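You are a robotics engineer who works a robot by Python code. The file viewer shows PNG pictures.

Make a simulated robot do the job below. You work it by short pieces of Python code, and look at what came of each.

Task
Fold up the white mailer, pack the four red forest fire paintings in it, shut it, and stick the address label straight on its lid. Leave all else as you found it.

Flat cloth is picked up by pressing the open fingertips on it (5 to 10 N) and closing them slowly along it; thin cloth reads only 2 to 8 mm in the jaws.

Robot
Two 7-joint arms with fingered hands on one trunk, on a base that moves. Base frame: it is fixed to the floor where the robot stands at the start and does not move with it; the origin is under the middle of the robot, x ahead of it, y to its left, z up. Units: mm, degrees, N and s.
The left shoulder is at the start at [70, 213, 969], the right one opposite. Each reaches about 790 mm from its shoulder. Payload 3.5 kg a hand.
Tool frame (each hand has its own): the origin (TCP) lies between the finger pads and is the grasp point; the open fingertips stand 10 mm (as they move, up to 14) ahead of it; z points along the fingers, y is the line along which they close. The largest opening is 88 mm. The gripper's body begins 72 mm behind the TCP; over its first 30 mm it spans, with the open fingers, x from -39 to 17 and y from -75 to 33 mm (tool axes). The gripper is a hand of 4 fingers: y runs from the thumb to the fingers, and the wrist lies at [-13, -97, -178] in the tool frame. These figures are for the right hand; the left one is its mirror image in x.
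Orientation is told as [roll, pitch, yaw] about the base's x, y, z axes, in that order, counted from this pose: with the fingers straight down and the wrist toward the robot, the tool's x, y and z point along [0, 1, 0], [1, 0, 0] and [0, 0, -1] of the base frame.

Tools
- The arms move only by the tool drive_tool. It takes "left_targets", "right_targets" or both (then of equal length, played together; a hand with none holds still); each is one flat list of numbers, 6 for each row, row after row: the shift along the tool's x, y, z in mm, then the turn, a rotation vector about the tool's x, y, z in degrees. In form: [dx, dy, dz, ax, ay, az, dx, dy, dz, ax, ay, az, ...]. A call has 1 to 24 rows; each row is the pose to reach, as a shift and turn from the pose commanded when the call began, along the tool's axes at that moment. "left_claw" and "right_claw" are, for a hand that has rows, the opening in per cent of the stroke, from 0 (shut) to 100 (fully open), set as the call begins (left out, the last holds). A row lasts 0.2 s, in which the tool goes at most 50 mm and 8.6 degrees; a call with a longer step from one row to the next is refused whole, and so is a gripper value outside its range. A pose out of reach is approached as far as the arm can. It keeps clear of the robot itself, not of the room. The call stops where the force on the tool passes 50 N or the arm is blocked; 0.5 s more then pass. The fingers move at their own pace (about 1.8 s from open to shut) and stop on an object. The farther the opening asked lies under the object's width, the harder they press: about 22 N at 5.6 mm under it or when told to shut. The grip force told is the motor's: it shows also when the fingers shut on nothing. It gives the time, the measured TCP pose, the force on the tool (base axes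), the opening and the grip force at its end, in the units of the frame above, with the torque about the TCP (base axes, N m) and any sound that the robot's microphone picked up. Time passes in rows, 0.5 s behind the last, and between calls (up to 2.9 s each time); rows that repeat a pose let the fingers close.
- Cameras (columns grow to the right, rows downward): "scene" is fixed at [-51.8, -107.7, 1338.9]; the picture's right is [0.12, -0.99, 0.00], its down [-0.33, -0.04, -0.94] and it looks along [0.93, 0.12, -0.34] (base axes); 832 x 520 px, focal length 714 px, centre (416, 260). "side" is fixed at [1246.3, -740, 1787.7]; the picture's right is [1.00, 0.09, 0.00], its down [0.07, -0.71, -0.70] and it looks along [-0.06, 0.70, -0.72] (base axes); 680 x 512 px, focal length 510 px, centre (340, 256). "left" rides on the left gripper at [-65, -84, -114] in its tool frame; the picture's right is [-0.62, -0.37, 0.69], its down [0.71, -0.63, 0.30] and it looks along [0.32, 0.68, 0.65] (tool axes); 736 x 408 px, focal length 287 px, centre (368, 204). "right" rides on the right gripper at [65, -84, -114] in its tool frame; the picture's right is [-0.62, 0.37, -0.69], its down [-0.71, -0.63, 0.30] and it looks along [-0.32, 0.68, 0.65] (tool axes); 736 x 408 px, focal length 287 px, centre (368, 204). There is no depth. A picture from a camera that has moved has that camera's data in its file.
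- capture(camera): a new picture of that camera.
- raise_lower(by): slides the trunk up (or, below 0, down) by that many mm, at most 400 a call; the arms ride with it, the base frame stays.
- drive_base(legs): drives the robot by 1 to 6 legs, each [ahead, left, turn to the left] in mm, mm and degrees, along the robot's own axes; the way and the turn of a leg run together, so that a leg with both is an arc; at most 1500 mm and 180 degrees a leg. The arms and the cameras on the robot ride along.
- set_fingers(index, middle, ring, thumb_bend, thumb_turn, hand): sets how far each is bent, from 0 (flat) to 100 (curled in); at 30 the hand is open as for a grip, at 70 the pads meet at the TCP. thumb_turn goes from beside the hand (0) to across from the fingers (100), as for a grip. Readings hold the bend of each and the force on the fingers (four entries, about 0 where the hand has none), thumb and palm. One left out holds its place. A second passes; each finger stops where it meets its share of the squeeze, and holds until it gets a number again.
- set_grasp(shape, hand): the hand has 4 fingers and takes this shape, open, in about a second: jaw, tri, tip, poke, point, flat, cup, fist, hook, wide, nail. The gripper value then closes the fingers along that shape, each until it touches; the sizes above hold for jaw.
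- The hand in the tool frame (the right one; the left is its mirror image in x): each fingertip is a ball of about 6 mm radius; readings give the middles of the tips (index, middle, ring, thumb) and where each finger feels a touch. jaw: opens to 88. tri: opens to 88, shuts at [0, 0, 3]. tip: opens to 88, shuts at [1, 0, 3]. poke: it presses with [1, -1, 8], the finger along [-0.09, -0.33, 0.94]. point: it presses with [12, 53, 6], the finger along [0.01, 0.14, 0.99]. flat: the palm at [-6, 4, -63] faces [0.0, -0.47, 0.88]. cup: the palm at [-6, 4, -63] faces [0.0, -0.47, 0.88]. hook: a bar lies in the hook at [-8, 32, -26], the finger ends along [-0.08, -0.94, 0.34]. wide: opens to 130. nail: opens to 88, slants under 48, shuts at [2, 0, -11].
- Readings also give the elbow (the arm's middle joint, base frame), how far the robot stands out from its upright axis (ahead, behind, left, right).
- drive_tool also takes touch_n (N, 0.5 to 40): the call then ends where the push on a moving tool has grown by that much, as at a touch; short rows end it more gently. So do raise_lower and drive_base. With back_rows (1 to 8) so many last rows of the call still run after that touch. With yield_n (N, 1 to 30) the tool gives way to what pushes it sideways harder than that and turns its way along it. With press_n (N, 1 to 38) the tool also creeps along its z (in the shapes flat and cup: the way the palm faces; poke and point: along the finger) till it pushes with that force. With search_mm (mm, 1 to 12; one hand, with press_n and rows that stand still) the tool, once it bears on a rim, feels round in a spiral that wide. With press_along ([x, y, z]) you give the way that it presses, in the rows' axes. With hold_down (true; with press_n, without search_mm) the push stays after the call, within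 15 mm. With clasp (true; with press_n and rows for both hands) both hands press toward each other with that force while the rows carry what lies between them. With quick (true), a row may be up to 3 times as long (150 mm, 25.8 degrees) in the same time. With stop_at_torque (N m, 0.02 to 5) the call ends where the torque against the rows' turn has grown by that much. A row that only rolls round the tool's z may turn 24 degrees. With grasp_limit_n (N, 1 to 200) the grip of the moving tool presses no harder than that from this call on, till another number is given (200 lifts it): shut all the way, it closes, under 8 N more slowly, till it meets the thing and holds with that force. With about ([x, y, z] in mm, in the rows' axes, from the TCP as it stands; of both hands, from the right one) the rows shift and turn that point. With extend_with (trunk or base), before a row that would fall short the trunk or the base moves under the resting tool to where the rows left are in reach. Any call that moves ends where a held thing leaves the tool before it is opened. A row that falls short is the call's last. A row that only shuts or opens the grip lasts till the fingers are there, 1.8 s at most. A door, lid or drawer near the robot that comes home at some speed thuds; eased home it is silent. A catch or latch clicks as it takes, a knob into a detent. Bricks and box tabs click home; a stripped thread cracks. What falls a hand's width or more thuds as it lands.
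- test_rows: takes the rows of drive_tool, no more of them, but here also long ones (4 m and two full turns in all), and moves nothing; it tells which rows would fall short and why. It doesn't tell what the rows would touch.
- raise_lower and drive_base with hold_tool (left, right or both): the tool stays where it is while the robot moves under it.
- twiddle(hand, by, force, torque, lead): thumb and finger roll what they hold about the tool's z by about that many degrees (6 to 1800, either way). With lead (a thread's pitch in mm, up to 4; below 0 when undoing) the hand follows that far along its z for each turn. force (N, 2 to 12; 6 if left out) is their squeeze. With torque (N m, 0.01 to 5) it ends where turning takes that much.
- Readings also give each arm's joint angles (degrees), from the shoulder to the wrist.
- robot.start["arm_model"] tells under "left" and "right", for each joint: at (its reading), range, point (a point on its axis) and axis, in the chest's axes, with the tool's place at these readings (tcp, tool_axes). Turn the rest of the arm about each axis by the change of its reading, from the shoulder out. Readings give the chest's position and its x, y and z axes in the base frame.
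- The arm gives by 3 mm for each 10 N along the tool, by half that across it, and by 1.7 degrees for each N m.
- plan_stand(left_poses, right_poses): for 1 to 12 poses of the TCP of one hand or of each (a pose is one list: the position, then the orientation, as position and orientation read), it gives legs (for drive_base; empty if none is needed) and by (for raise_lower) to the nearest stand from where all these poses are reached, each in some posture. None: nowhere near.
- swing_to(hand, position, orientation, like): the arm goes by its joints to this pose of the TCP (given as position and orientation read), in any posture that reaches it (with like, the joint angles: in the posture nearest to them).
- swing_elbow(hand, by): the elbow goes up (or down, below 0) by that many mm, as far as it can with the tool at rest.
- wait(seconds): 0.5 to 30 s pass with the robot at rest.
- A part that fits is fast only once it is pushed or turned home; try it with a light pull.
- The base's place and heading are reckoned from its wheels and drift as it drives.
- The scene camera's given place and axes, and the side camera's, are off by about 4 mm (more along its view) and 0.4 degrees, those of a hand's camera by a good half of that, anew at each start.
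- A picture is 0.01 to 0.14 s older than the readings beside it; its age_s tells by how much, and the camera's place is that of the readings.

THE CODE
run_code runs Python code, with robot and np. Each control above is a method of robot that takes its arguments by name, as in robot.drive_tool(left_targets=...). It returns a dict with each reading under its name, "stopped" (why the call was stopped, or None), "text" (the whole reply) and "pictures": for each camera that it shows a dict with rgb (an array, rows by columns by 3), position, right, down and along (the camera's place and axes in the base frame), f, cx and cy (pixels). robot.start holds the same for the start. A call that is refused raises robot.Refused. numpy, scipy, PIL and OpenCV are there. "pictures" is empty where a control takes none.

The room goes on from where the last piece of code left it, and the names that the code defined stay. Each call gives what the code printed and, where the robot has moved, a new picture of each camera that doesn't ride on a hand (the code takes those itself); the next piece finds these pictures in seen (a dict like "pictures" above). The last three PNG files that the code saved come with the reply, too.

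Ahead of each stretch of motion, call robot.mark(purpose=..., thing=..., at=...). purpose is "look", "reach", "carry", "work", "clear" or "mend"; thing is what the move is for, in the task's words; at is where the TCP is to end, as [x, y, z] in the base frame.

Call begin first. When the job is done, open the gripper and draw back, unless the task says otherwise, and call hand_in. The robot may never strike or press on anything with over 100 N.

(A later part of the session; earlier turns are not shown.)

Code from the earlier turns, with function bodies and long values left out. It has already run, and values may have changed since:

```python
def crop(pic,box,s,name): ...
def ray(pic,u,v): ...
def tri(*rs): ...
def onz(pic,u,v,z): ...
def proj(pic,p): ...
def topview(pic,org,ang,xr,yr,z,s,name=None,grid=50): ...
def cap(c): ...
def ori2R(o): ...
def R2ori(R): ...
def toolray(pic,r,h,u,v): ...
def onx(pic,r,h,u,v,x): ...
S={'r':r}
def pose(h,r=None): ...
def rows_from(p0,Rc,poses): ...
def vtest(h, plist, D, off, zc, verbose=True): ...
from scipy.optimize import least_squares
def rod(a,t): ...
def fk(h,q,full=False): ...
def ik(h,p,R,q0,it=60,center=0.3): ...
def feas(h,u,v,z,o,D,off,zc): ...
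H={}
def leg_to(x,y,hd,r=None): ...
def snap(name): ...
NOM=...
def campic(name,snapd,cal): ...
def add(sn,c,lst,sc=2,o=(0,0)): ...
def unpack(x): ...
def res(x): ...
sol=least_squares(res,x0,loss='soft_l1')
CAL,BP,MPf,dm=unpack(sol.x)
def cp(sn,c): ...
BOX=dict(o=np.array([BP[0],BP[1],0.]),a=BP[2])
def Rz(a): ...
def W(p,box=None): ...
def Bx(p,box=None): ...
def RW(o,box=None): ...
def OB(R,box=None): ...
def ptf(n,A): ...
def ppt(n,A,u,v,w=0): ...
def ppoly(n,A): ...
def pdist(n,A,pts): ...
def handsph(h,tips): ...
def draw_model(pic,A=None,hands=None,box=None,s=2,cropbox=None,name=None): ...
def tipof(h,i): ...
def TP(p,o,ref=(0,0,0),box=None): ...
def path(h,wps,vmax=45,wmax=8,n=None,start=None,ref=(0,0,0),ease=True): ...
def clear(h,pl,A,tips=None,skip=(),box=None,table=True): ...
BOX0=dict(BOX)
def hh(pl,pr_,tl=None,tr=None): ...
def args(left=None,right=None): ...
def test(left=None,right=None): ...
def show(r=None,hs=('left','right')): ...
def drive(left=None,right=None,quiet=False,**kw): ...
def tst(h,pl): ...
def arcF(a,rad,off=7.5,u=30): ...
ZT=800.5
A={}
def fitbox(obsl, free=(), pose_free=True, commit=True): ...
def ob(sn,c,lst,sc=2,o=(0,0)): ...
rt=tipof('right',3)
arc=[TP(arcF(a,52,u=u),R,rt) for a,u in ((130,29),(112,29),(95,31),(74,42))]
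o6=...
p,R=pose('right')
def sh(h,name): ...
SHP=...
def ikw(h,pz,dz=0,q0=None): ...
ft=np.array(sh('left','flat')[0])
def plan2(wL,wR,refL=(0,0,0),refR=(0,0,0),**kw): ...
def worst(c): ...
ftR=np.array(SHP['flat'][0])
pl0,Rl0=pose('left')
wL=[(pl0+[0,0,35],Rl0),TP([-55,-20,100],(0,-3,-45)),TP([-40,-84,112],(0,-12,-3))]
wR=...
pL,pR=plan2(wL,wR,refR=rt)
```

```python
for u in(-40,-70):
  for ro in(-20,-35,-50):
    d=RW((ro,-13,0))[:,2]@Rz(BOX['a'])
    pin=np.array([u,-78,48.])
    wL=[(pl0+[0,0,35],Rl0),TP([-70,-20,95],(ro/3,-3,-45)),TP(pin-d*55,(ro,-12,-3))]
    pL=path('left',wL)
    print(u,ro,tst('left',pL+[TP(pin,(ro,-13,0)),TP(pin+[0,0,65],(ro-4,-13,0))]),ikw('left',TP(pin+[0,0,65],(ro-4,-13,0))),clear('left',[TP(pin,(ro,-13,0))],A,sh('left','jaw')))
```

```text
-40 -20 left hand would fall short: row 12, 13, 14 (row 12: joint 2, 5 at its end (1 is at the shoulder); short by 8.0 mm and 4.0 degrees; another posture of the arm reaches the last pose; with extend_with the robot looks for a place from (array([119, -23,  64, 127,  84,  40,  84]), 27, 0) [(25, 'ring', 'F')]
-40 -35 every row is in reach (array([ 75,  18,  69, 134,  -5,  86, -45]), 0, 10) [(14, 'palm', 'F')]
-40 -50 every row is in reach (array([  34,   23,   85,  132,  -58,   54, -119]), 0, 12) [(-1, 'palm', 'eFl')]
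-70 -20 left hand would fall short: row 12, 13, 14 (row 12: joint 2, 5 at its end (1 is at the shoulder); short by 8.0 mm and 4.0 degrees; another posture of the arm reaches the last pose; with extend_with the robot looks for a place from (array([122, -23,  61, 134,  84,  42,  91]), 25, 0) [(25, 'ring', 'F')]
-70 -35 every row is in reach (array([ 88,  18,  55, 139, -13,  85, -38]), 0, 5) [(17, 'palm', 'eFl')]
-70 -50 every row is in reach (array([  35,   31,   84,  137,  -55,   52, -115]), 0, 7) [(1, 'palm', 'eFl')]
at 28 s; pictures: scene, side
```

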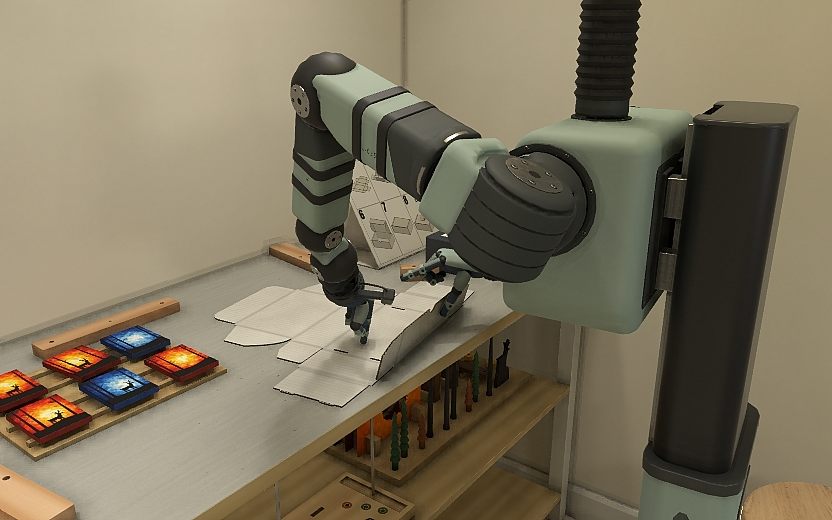

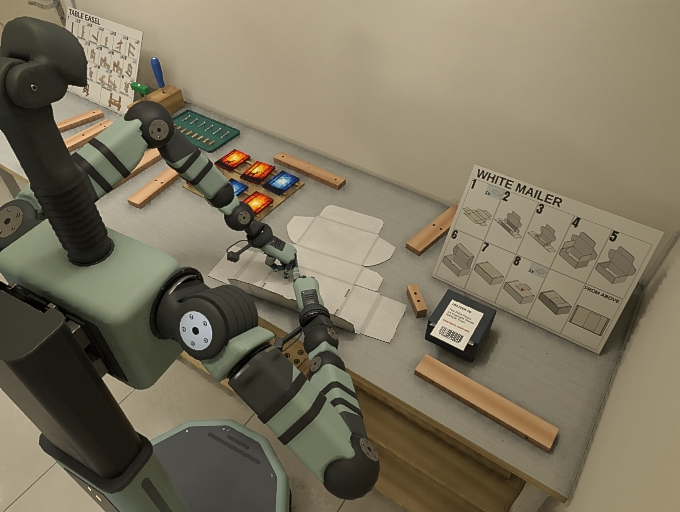

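```python
oP=(-35,-13,0);d=RW(oP)[:,2]@Rz(BOX['a']);pin=np.array([-25,-79,50.])
wL=[(pl0+[0,0,35],Rl0),TP([-65,-15,100],(-12,-3,-45)),TP(pin-d*68,(-35,-12,-3))]
pL,pR=plan2(wL,wR,refR=rt)
print(len(pL),worst(clear('left',pL,A)),worst(clear('right',pR,A)),worst(hh(pL,pR)))
test(pL,pR)
robot.mark(purpose="reach",thing="white mailer",at=list(wR[-1][0]))
r=drive(pL,pR)
S['r']=robot.set_grasp(shape='jaw',hand='left');S['r']=robot.set_grasp(shape='flat',hand='right');show()
print(S['r']['right_fingertips'],S['r']['right_bend'])
s=snap('b1')
draw_model(cp('b1','scene'),A,[('right',S['r'])],s=4,cropbox=(200,170,530,430),name='a.png');draw_model(cp('b1','left'),A,name='b.png');draw_model(cp('b1','right'),A,name='c.png')
```

```text
12 (0, (27, 'idxT', 'base'), [27, 51, 68, 78, 71, 64, 56, 47, 38, 31, 27, 27]) (0, (9, 'thT', 'F'), [9, 17, 17, 22, 23, 30, 56, 60, 54, 42, 29, 20]) (0, (70, 'idx', 'idxT'), [70, 106, 146, 176, 176, 167, 168, 189, 226, 273, 328, 357])
left hand would fall short: row 11, 12 (row 11: the arm would meet the robot's body; short by 4.0 mm and 2.0 degrees; another posture of the arm reaches the last pose; with extend_with the robot looks for a place from which the rows are in reach)
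t 30.8 stopped stopped in row 12 (left hand): the arm was blocked (arm near the robot's body); the commanded pose is now the measured one {}
left tcp [-65.8 -79.5 100.3] ori [-30.9 -10.9 -10. ] F [ 0.3  0.2 -0.2] w 0.2 ff [0.0, 0.0, 0.0, 0.0, 0.0, 0.0] 
   idx [-63.2 -79.8  99.1] th [-82.  -86.4 131.7] q [124 -20  49 137  54  61  66]
right tcp [237.8 110.7  38.8] ori [ 0.6 -2.3 58.6] F [ 0.2  0.4 -0.3] w 87.6 ff [0.0, 0.0, 0.1, 0.0, 0.0, 0.0] 
   idx [196.3 136.3  39.3] th [281.5  83.8  36.3] q [  99   51   46   61   22  -47 -116]
{'left hand out of reach, approached as far as the arm can': "row 11 (row 11: the arm would meet the robot's body; short by 4.0 mm and 2.0 degrees)", "left joints allow a turn about the tool's z of": [0.0, 0.0], "right joints allow a turn about the tool's z of": [170.0, -40.0], 'stops so far': 1, 'stopped in row 12 (left hand)': "the arm was blocked (arm near the robot's body); the commanded pose is now the measured one"}
t 32.6 stopped None {}
left tcp [-65.7 -79.2 100.1] ori [-30.8 -10.9 -10. ] F [0.7 0.1 0.4] w 87.6 ff [0.0, 0.0, 0.0, 0.1, 0.0, 0.0] 
   idx [-52.  -32.8 110.4] th [ -74.3 -127.1   89.3] q [124 -20  49 137  54  61  66]
right tcp [236.9 110.5  38.3] ori [ 0.6 -2.4 58.3] F [0.1 0.5 0.1] w 80.5 ff [0.1, 0.0, 0.0, 0.0, 0.0, 0.0] 
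   idx [164.9 143.3  61.6] th [180.3  96.4  77.8] q [  99   51   46   61   22  -47 -116]
{'stops so far': 1}
[[10.1, 79.4, -19.9], [-8.6, 83.2, -9.6], [-26.9, 77.7, -15.1], [42.1, 42.4, -37.3]] [1.0, 6.0, 6.0, 33.0, 17.0]
at 33 s; pictures: scene, side, a.png, b.png, c.png
```

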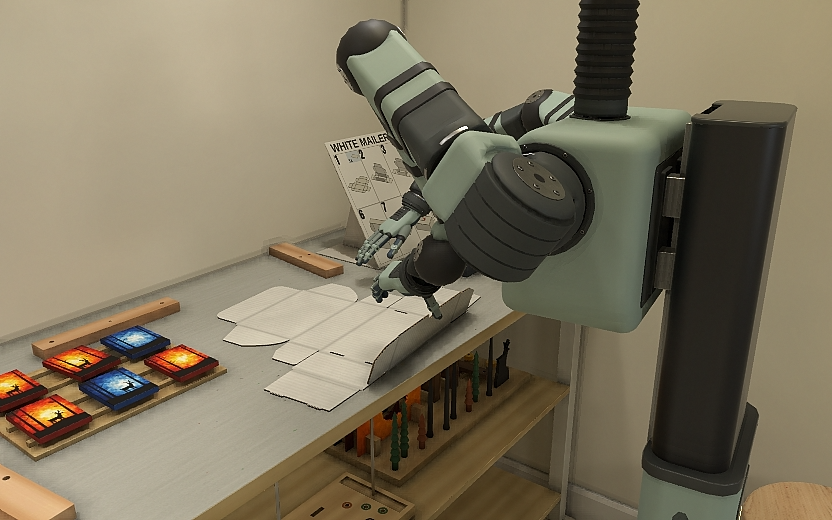

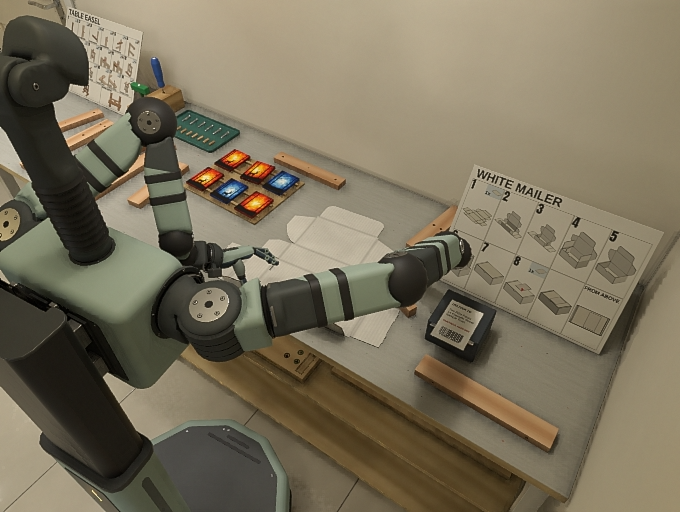

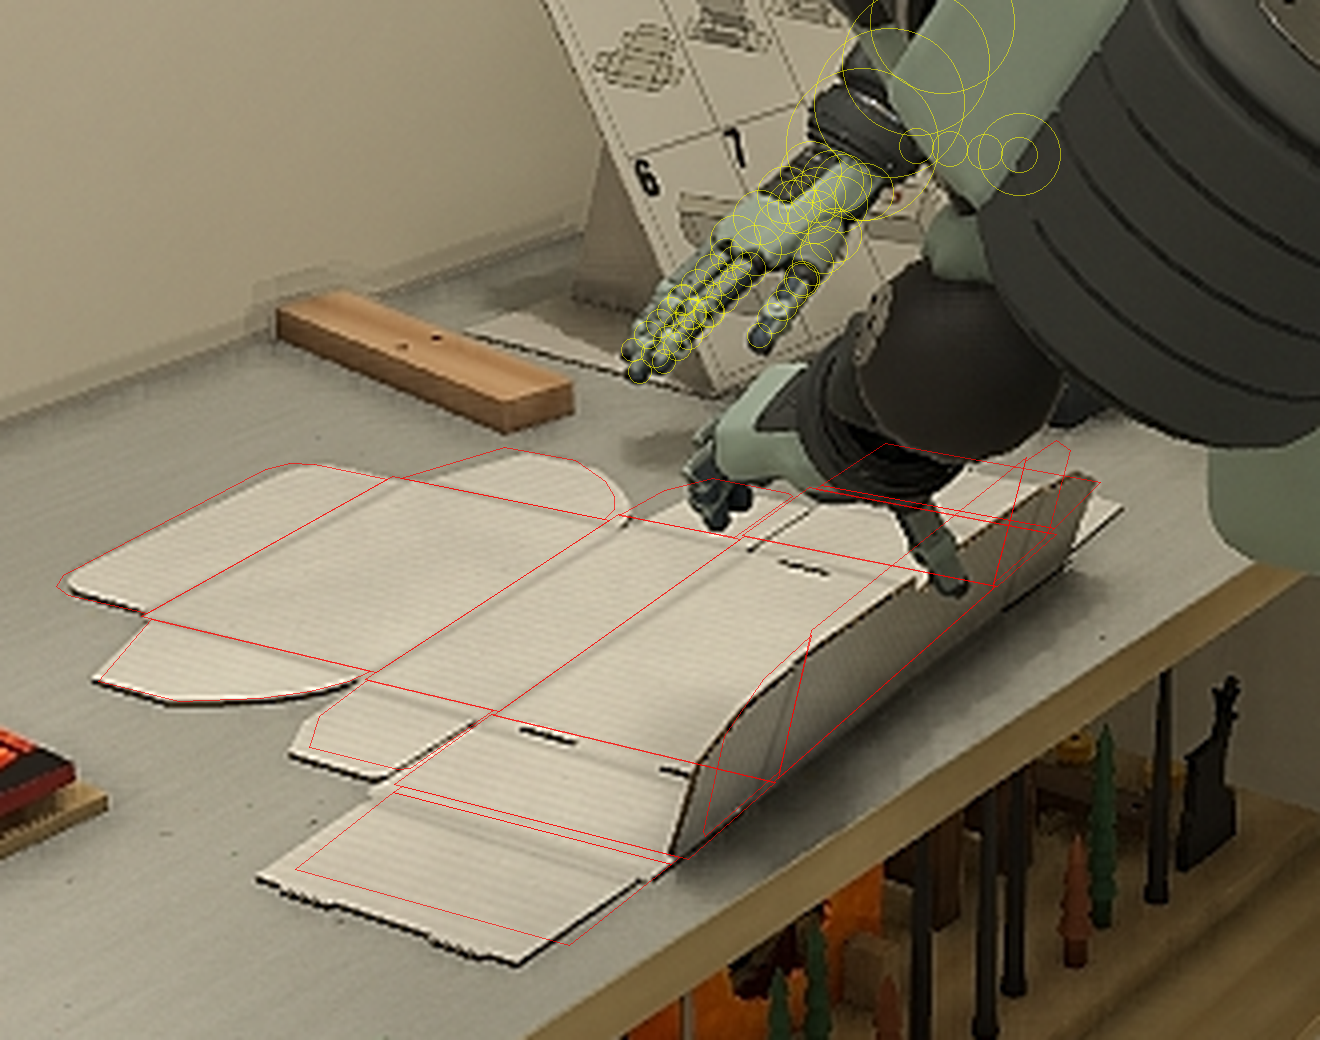

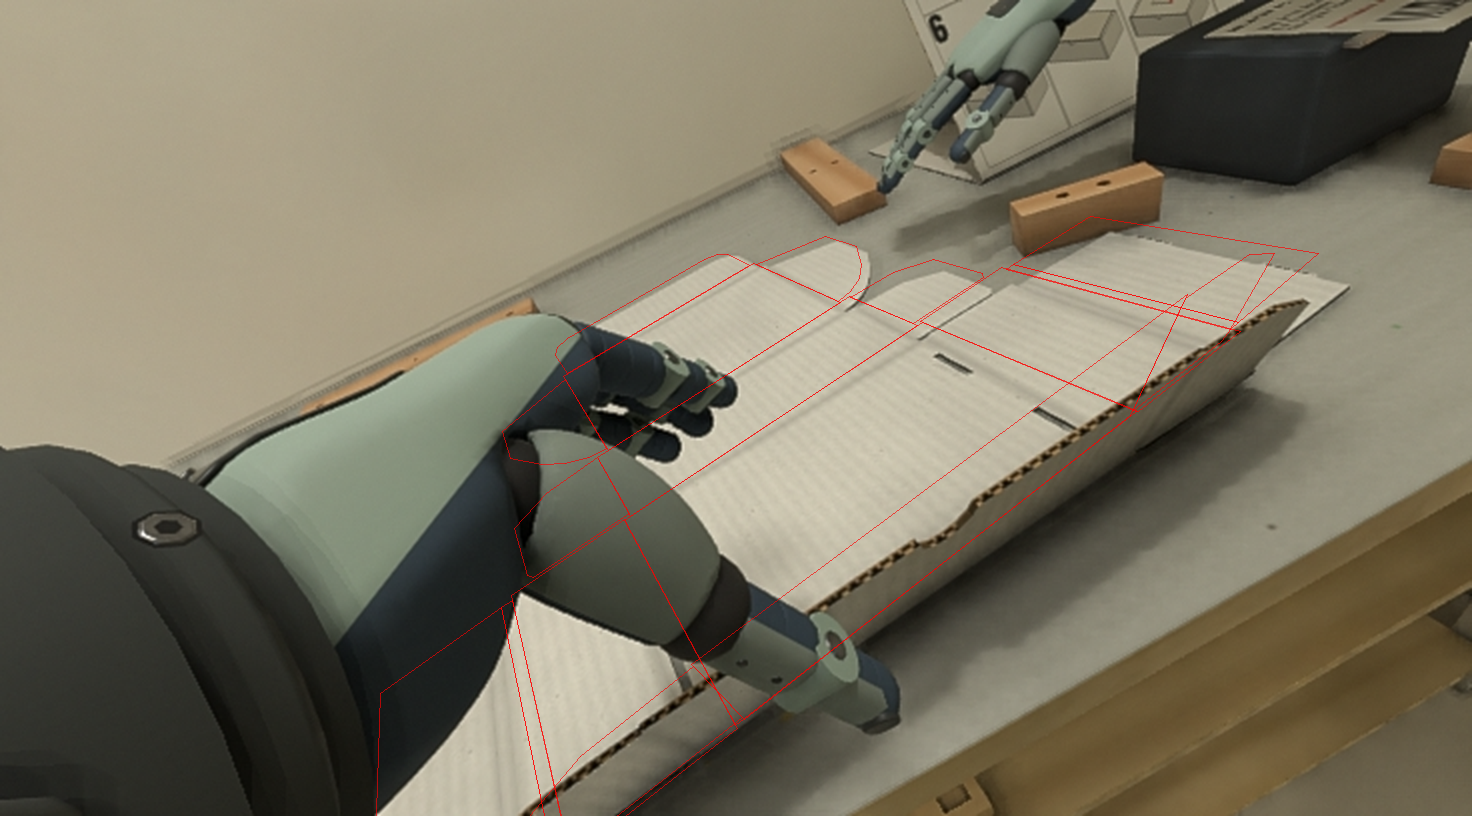

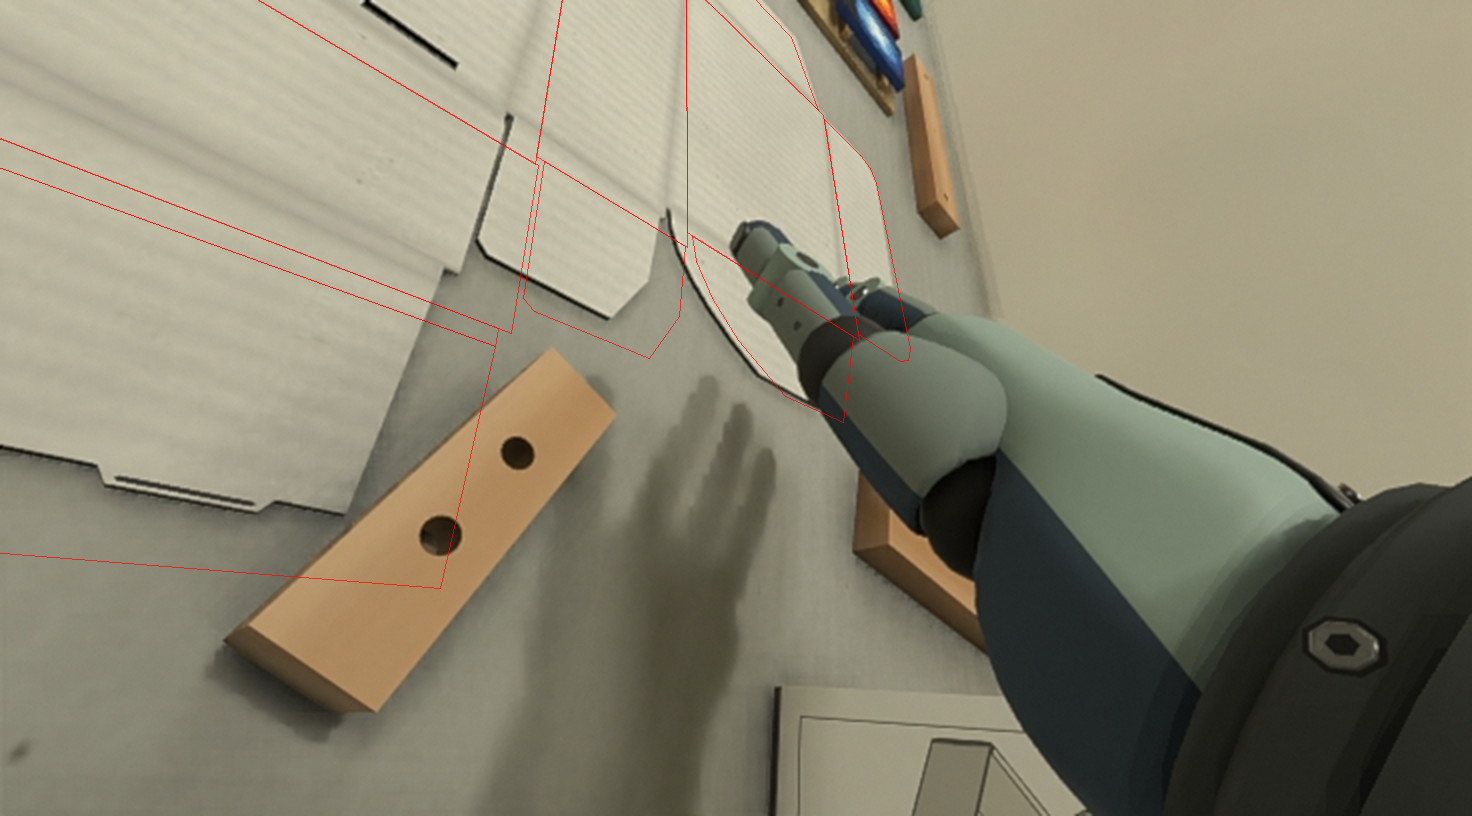

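```python
ob1=ob('b1','right',[('eBr',168,118,609,318),('eBr',143,132,649,280),('eBr',168,74,487,255),('or',179,68,459,272),('ir',252.5,61,346,513),('base',102.5,48.5,457,65),('base',102.5,21.7,366,3),('wr',158,194,759,373)])+ob('b1','left',[('ir',252.5,61,1112,233),('ir',252.5,-61,1349,287),('base',102.5,48.5,937,356),('base',102.5,21.7,970,371),('base',102.5,-21.7,1035,409),('wr',158,238,835,240),('eBr',168,118,944,270)])+ob('b1','scene',[('il',-252.5,61,258,878),('il',-252.5,-61,517,963),('wl',-158,238,95,679),('ir',252.5,-61,1122,507),('eBl',-168,118,290,753)],4,(200,170))
fitbox(ob1)
EXTRA=[(o6[:12],dict(o=W([0,0,0],BOX0)*[1,1,0],a=BOX0['a']+5.8),{}),(ob1,dict(BOX),{})]
def ba():
    global CAL,ZT,mpz
    nE=len(EXTRA);n0=len(sol.x)
    def f(x):
        out=list(res(x[:n0]));cal,b,mp,dm=unpack(x[:n0]);out.append((b[3]-802.5)/.5)
        for k,(ol,bx,aa) in enumerate(EXTRA):
            e=x[n0+3*k:n0+3*k+3];bb=dict(o=bx['o']+[e[0],e[1],b[3]-2-ZT],a=bx['a']+e[2]);pc={}
            for sn,c,pn,u,v,px,py in ol:
                if (sn,c) not in pc: pc[sn,c]=campic(c,H[sn],cal)
                out+=list((proj(pc[sn,c],W(ppt(pn,aa,u,v,1),bb))-[px,py])/(1.0 if c in NOM else .6))
        return np.array(out)
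    s=least_squares(f,np.r_[sol.x,np.zeros(3*nE)],loss='soft_l1');CAL,b,mp,dm=unpack(s.x[:n0]);print(CAL,b,mp);print(f(s.x)[len(res(s.x[:n0])):]);return b
b=ba();ZT=b[3]-2
fitbox(ob1)
# the small block, now and at the start
def tri2(l): 
    return tri(*[ray(cp(sn,c),x,y) for sn,c,x,y in l])
for nm,l in [('blk top far-left',[('b1','right',552/2,347/2),('b1','left',1009/2,202/2)]),('blk top near',[('b1','right',248/2,625/2),('b1','left',1163/2,175/2)]),('hole1',[('b1','right',517/2,452/2),('b1','left',1063/2,195/2)]),('hole2',[('b1','right',440/2,535/2),('b1','left',1103/2,183/2)]),('hole1 before',[('s2','right',659/2,751/2),('s2','side',170+1227/5,130+817/5),('s2','scene',210+1018/5,260+31/5)]),('hole2 before',[('s2','right',661/2,781/2),('s2','side',170+1243/5,130+854/5),('s2','scene',210+1077/5,260+27/5)])]:
    p,e=tri2(l);print(nm,Bx(p,BOX0),np.array(e))
```

```text
box in BOX0 [-10.3   3.1   0. ] 2.25 {} res [ 1.2 -0.4  0.2  0.4  0.3 -0.8 -0.1 -0.2 -0.3  1.1 -1.5  0.  -1.3 -0.5  1.1  0.8 -1.6 -1.3  1.1 -2.1 -1.4 -0.7 -1.   1.  -0.5 -0.  -0.2  0.1 -1.5
  0.2 -0.6 -0.3  0.2  0.1 -0.9  0.1  1.  -1.3 -0.2 -0.1]
{'right': array([-1.1,  1.8,  1.2,  0. ,  0.1, -0.1]), 'left': array([-0.3, -1.8, -3.3,  0.1, -0. , -0.1]), 'side': array([-29.1, -35.5,  -0.1,  -0.1,   0.1,  -2.8]), 'scene': array([-6.8, 32.9,  0.9, -0.1, -0.5, -2.8])} [1079.6   51.   -28.1  802.2] {'A': array([252.1,  60.7]), 'B': array([178.6,  67.5]), 'E1': array([167.9,  73.2]), 'E2': array([168.1, 117.9]), 'E3': array([143. , 131.6]), 'Wf': array([157.3, 237.8]), 'Wn': array([158.3, 193.7]), 'Lf': array([ 97.4, 264.4]), 'Lh': array([ 98.8, 138. ]), 'S1': array([102.3,  21.6]), 'S2': array([102.3,  48.3]), 'K': array([107.2,  68.7])}
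[-0.5  0.9  0.1  0.4 -0.3  0.7 -0.1 -1.8  1.  -0.2 -0.3 -0.3 -0.7 -0.1 -0.5 -0.5 -0.7  0.1 -0.2 -0.   0.1 -0.2 -0.1 -1.1  0.3  0.7 -0.3 -0.3  0.7
  0.2 -0.5 -0.2  0.   0.   0.  -1.3  1.  -0.8  0.8  0.3  0.9 -1.2 -0.9  0.9 -1.6 -0.6 -0.3 -0.3  1.4  0.   0.3  0.5  0.4 -0.9  0.6 -0.9  0.2  0.1
  1.  -1.2  0.7  1.8 -0.5 -0.1  0.6]
box in BOX0 [-10.    2.2   0. ] 2.18 {} res [ 0.7 -0.4 -0.3  0.6  0.2 -0.6 -0.2 -0.1  0.  -0.1 -1.3  1.  -0.8  0.8  0.3  0.8 -1.2 -0.8  0.9 -1.5 -0.7 -0.2 -0.3  1.5 -0.   0.4  0.5  0.4 -0.9
  0.6 -0.6  0.1  0.   0.6 -0.8  0.4  1.1 -0.3 -0.1  0.4]
blk top far-left [195.2 100.6  35.1] [5.4 5.4]
blk top near [267.3  62.   27.9] [0. 0.]
hole1 [225.9  95.3  29.1] [0.5 0.5]
hole2 [247.4  85.1  28.5] [0.1 0.1]
hole1 before [257.3 119.6  29.7] [0.6 0.2 0.7]
hole2 before [273.6 101.9  29.7] [0.9 0.3 0.8]
at 33 s; pictures: none, as the robot has not moved
```

```python
OBS={'block':[236.5,90,-25,44,13,31],'disp':[380,80,-1,68,85,76],'bar1':[205,385,78,112,26,24],'bar2':[500,-55,-5,155,26,24],'rack':[-405,275,-4,160,122,33],'sheet':[480,290,-4,225,85,60],'sheet2':[480,345,-4,225,100,320]}
def obsd(qb,rad):
    best=(999,0,'')
    for n,(cx,cy,a,hx,hy,hz) in OBS.items():
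        q=(qb-[cx,cy,0])@Rz(a);d=np.linalg.norm(np.maximum(np.c_[abs(q[:,0])-hx,abs(q[:,1])-hy,q[:,2]-hz],0),axis=1)-rad;i=d.argmin()
        if d[i]<best[0]:best=(round(d[i]),i,n)
    return best
def clearO(h,pl,tips=None):
    nm,c,rad=handsph(h,tips if tips is not None else S['r'][h+'_fingertips']);out=[]
    for p,R in pl:
        d,i,n=obsd(Bx(p+c@R.T,BOX0),rad);out.append((d,nm[i],n))
    return out
def drive(left=None,right=None,quiet=False,force=False,minO=8,**kw):
    if left and right:
        n=max(len(left),len(right));left=left+[left[-1]]*(n-len(left));right=right+[right[-1]]*(n-len(right))
    if not force:
        t=robot.test_rows(**args(left,right))['text']
        if 'fall short' in t: raise RuntimeError('NOT MOVED: '+t[:600])
        for h,pl in(('left',left),('right',right)):
            if pl:
                c=min(clearO(h,pl))
                if c[0]<minO: raise RuntimeError('NOT MOVED: obstacle '+h+str(c))
    r=robot.drive_tool(**args(left,right),**kw);S['r']=r
    if not quiet:show(r,[h for h,x in(('left',left),('right',right)) if x])
    return r
A['F']=76
for u in(-30,-10,20):
  for ro in(-31,-40,-48):
    pin=np.array([u,-79,50.]);oP=(ro,-13,0)
    pL=path('left',[TP(pin,oP)])
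    print(u,ro,tst('left',pL+[TP(pin+[-25,10,60],(ro-4,-13,0))])[:150],clear('left',[TP(pin,oP)],A))
print(S['r']['left_elbow'],Bx(S['r']['left_elbow']))
```

```text
-30 -31 left hand would fall short: row 2, 3 (row 2: joint 2, 5 at its end (1 is at the shoulder); short by 18.0 mm and 3.0 degrees; another posture of the ar [(19, 'palm', 'F')]
-30 -40 left hand would fall short: row 2 (row 2: joint 2, 5 at its end (1 is at the shoulder); short by 18.0 mm and 4.0 degrees; another posture of the arm r [(11, 'palm', 'F')]
-30 -48 every row is in reach [(1, 'palm', 'F')]
-10 -31 left hand would fall short: row 2, 3 (row 2: joint 2, 5 at its end (1 is at the shoulder); short by 20.0 mm and 3.0 degrees; another posture of the ar [(19, 'palm', 'F')]
-10 -40 left hand would fall short: row 2, 3 (row 2: joint 2, 5 at its end (1 is at the shoulder); short by 18.0 mm and 3.0 degrees; another posture of the ar [(11, 'palm', 'F')]
-10 -48 every row is in reach [(1, 'palm', 'F')]
20 -31 left hand would fall short: row 2, 3 (row 2: joint 2, 5 at its end (1 is at the shoulder); short by 20.0 mm and 2.0 degrees; another posture of the ar [(19, 'palm', 'F')]
20 -40 left hand would fall short: row 3 (row 3: joint 2, 5 at its end (1 is at the shoulder); short by 62.0 mm and 4.0 degrees; another posture of the arm r [(11, 'palm', 'F')]
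20 -48 every row is in reach [(1, 'palm', 'F')]
[832.1, 44.8, 1284.1] [-210.7 -118.   483.9]
at 33 s; pictures: scene, side
```

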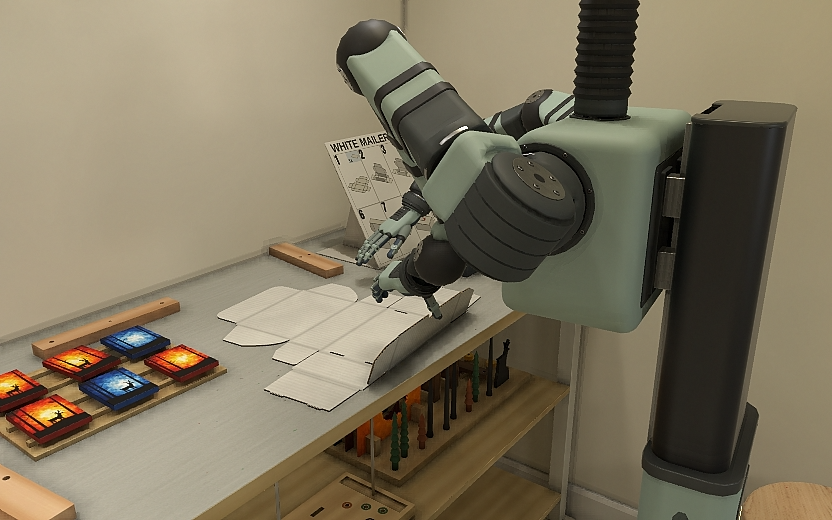

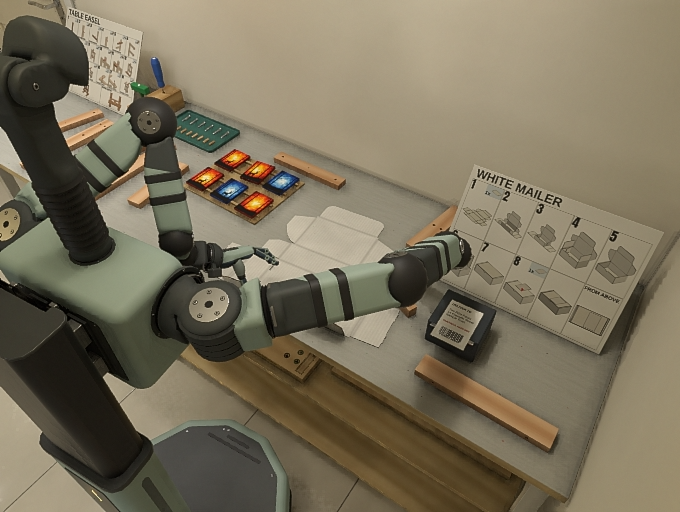

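```python
for ro in(-43,-46,-48):
  for zz in (55,):
    pin=np.array([-22,-80,zz]);oP=(ro,-13,0)
    pL=path('left',[TP([-62,-78,92],(ro,-13,-3)),TP(pin,oP)],vmax=25)
    t=robot.test_rows(left_targets=rows_from(*pose('left'),pL+[TP(pin+[-15,0,20],oP),TP(pin+[-35,5,60],(ro+4,-13,0))]))
    print(ro,len(pL),t['text'][:300],worst(clear('left',pL,A)))
print(S['r']['right_fingertips'])
```

```text
-43 5 every row is in reach
left fingertips at the last pose, as now bent (base frame): [[1014.0, 54.0, 927.0], [1007.0, 62.0, 917.0], [995.0, 69.0, 911.0], [968.0, -30.0, 902.0]] (4, (12, 'palm', 'F'), [38, 37, 36, 24, 12])
-46 6 every row is in reach
left fingertips at the last pose, as now bent (base frame): [[1014.0, 54.0, 927.0], [1007.0, 61.0, 917.0], [996.0, 68.0, 910.0], [968.0, -30.0, 902.0]] (5, (9, 'palm', 'F'), [38, 38, 36, 36, 19, 9])
-48 6 left hand would fall short: row 2 (row 2: the arm would meet the robot's body; short by 4.0 mm and 3.0 degrees; another posture of the arm reaches the last pose; with extend_with the robot looks for a place from which the rows are in reach)
left fingertips at the last pose, as now bent (base frame): (5, (6, 'palm', 'F'), [38, 38, 37, 36, 17, 6])
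[[10.1, 79.4, -19.9], [-8.6, 83.2, -9.6], [-26.9, 77.7, -15.1], [42.1, 42.4, -37.3]]
at 33 s; pictures: scene, side
```

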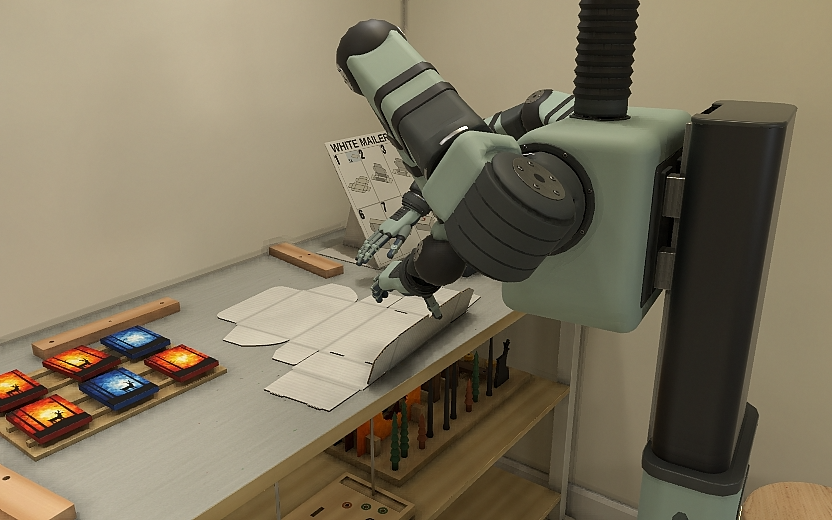

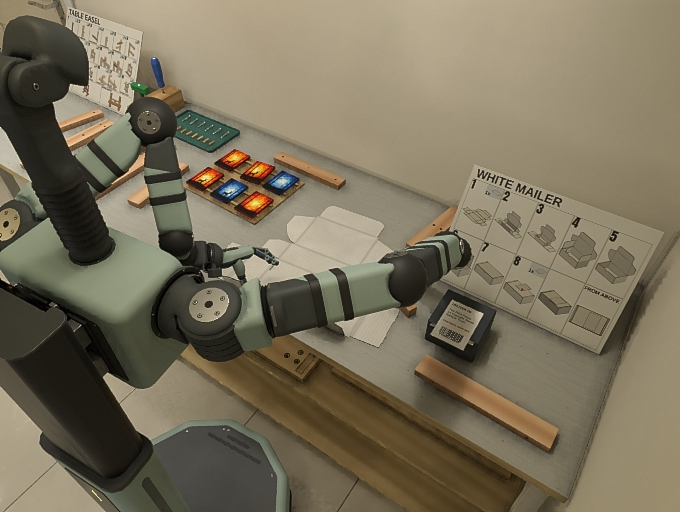

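```python
ro=-44;pin=np.array([-22,-80,54]);oP=(ro,-13,0)
robot.mark(purpose="reach",thing="white mailer front wall",at=list(W(pin)))
pL=path('left',[TP([-62,-78,92],(ro,-13,-3)),TP(pin,oP)],vmax=25)
r=drive(left=pL,left_claw=50)
s=snap('b2')
draw_model(cp('b2','left'),A,name='b.png');draw_model(cp('b2','scene'),A,s=4,cropbox=(200,170,530,430),name='a.png')
```

```text
t 34.7 stopped None {}
left tcp [-21.  -81.4  53.2] ori [-44.  -13.   -0.1] F [-0.4  0.1 -0.4] w 44.1 ff [0.1, 0.0, 0.0, 0.1, 0.1, 0.0] 
   idx [-14.8 -54.3  60.5] th [ -19.7 -109.2   45.1] q [ 96 -10  48 127  53  85  51]
{"left joints allow a turn about the tool's z of": [10.0, -10.0], 'stops so far': 1}
at 35 s; pictures: scene, side, b.png, a.png
```

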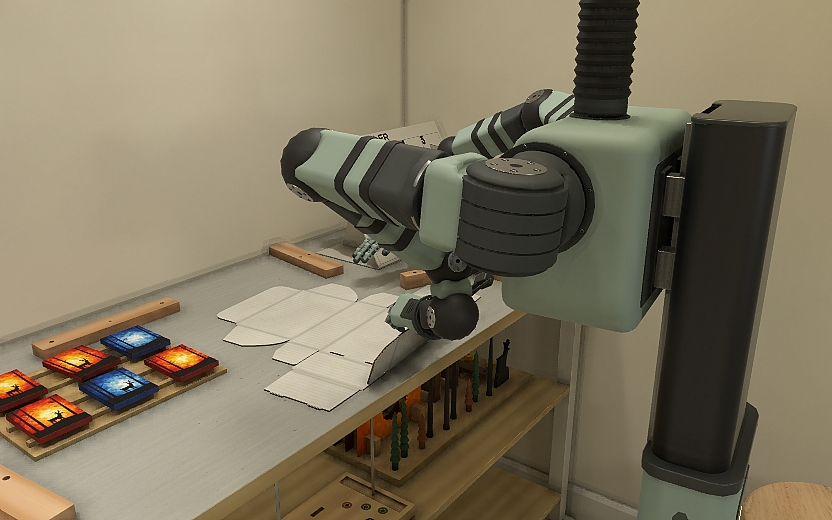

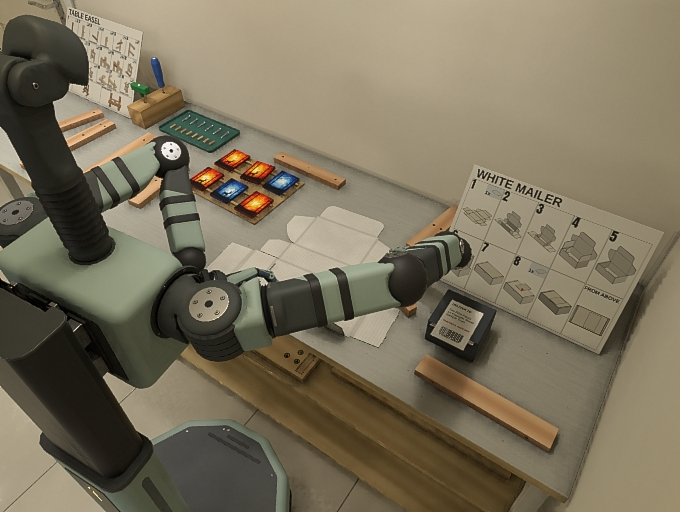

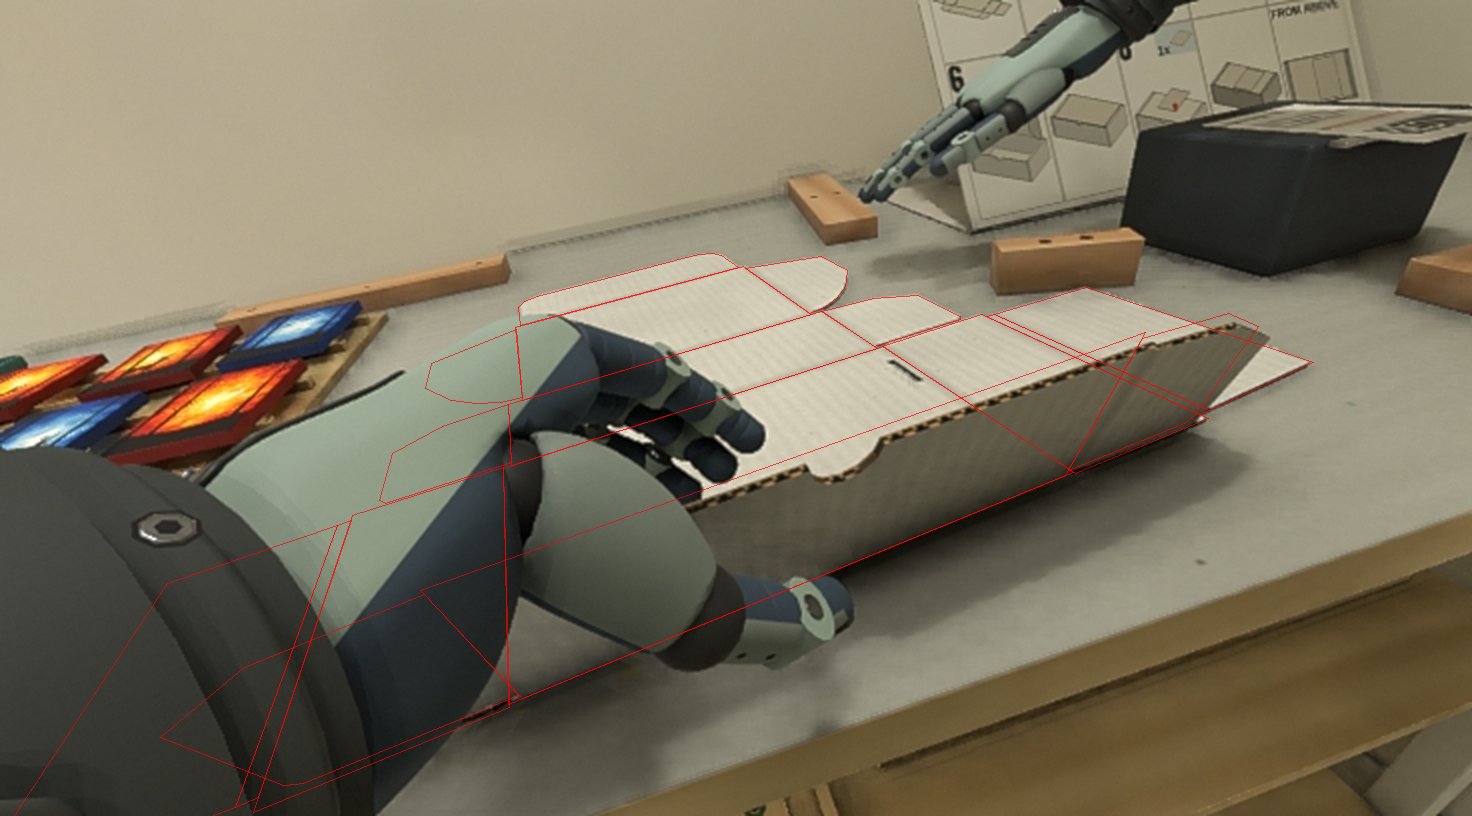

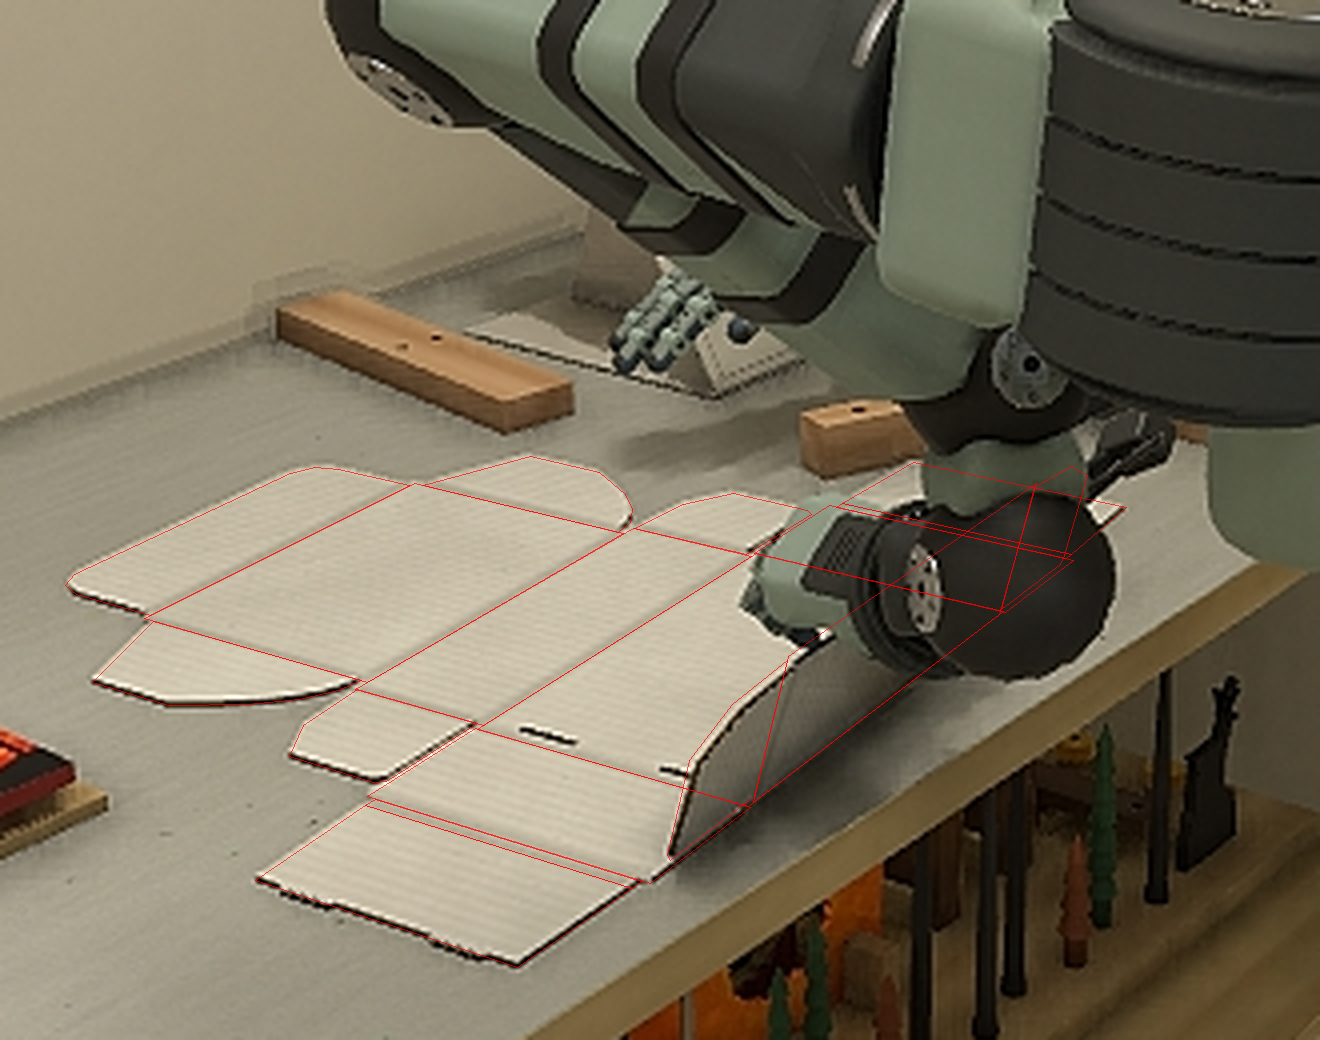

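```python
robot.mark(purpose="work",thing="white mailer",at=list(W(pin+[-35,0,60])))
p,R=pose('left')
r=drive(left=[(p,R)],left_claw=0,force=True)
print(r['right_fingertips'],r.get('left_touch'))
pL=path('left',[TP(pin+[-14,-3,8],oP),TP(pin+[-35,-4,60],(ro-4,-13,0))],vmax=20)
print(tst('left',pL))
r=drive(left=pL)
s=snap('b3')
crop(s['scene'],(200,170,530,430),4,'a.png');crop(s['left'],(0,0,736,408),2,'b.png');crop(s['right'],(0,0,736,408),2,'c.png')
```

```text
t 37.0 stopped None {}
left tcp [-20.9 -81.1  53.4] ori [-44.  -13.1  -0.1] F [ 0.6 -0.1  1.7] w 1.6 ff [6.0, 4.2, 3.4, 0.0, 12.9, 0.0] 
   idx [-16.9 -79.6  56.1] th [-18.9 -88.3  50.1] q [ 96 -10  48 127  53  85  51]
{'left_mean force': [-0.15, 0.0, 0.15], 'left_touch': [[-3.6, -1.3, 1.9], [10.2, 0.4, 3.4], [24.2, 0.9, 1.0], [-0.1, -3.7, 2.3]], 'right_mean force': [0.0, 0.03, 0.14], "left joints allow a turn about the tool's z of": [10.0, -10.0], 'stops so far': 1}
[[9.6, 80.8, -21.1], [-8.9, 88.7, -15.6], [-28.1, 82.2, -19.7], [33.9, 48.6, -39.7]] [[-3.6, -1.3, 1.9], [10.2, 0.4, 3.4], [24.2, 0.9, 1.0], [-0.1, -3.7, 2.3]]
every row is in reach
t 38.6 stopped None {}
left tcp [-57.4 -84.7 113.4] ori [-48.2 -13.2   0.1] F [-1.3 -0.8 -0.5] w 0.6 ff [11.2, 6.5, 1.8, 0.1, 20.1, 0.0] 
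   idx [-51.5 -80.9 116.6] th [-55.3 -90.3 111.7] q [104   0  51 141  54  86  53]
{'left_touch': [[-5.9, 0.4, 2.2], [6.9, 0.1, 2.3], [21.8, -1.9, -1.4], [1.0, -1.9, 2.3]], "left joints allow a turn about the tool's z of": [30.0, 0.0], 'stops so far': 1}
at 39 s; pictures: scene, side, a.png, b.png, c.png
```

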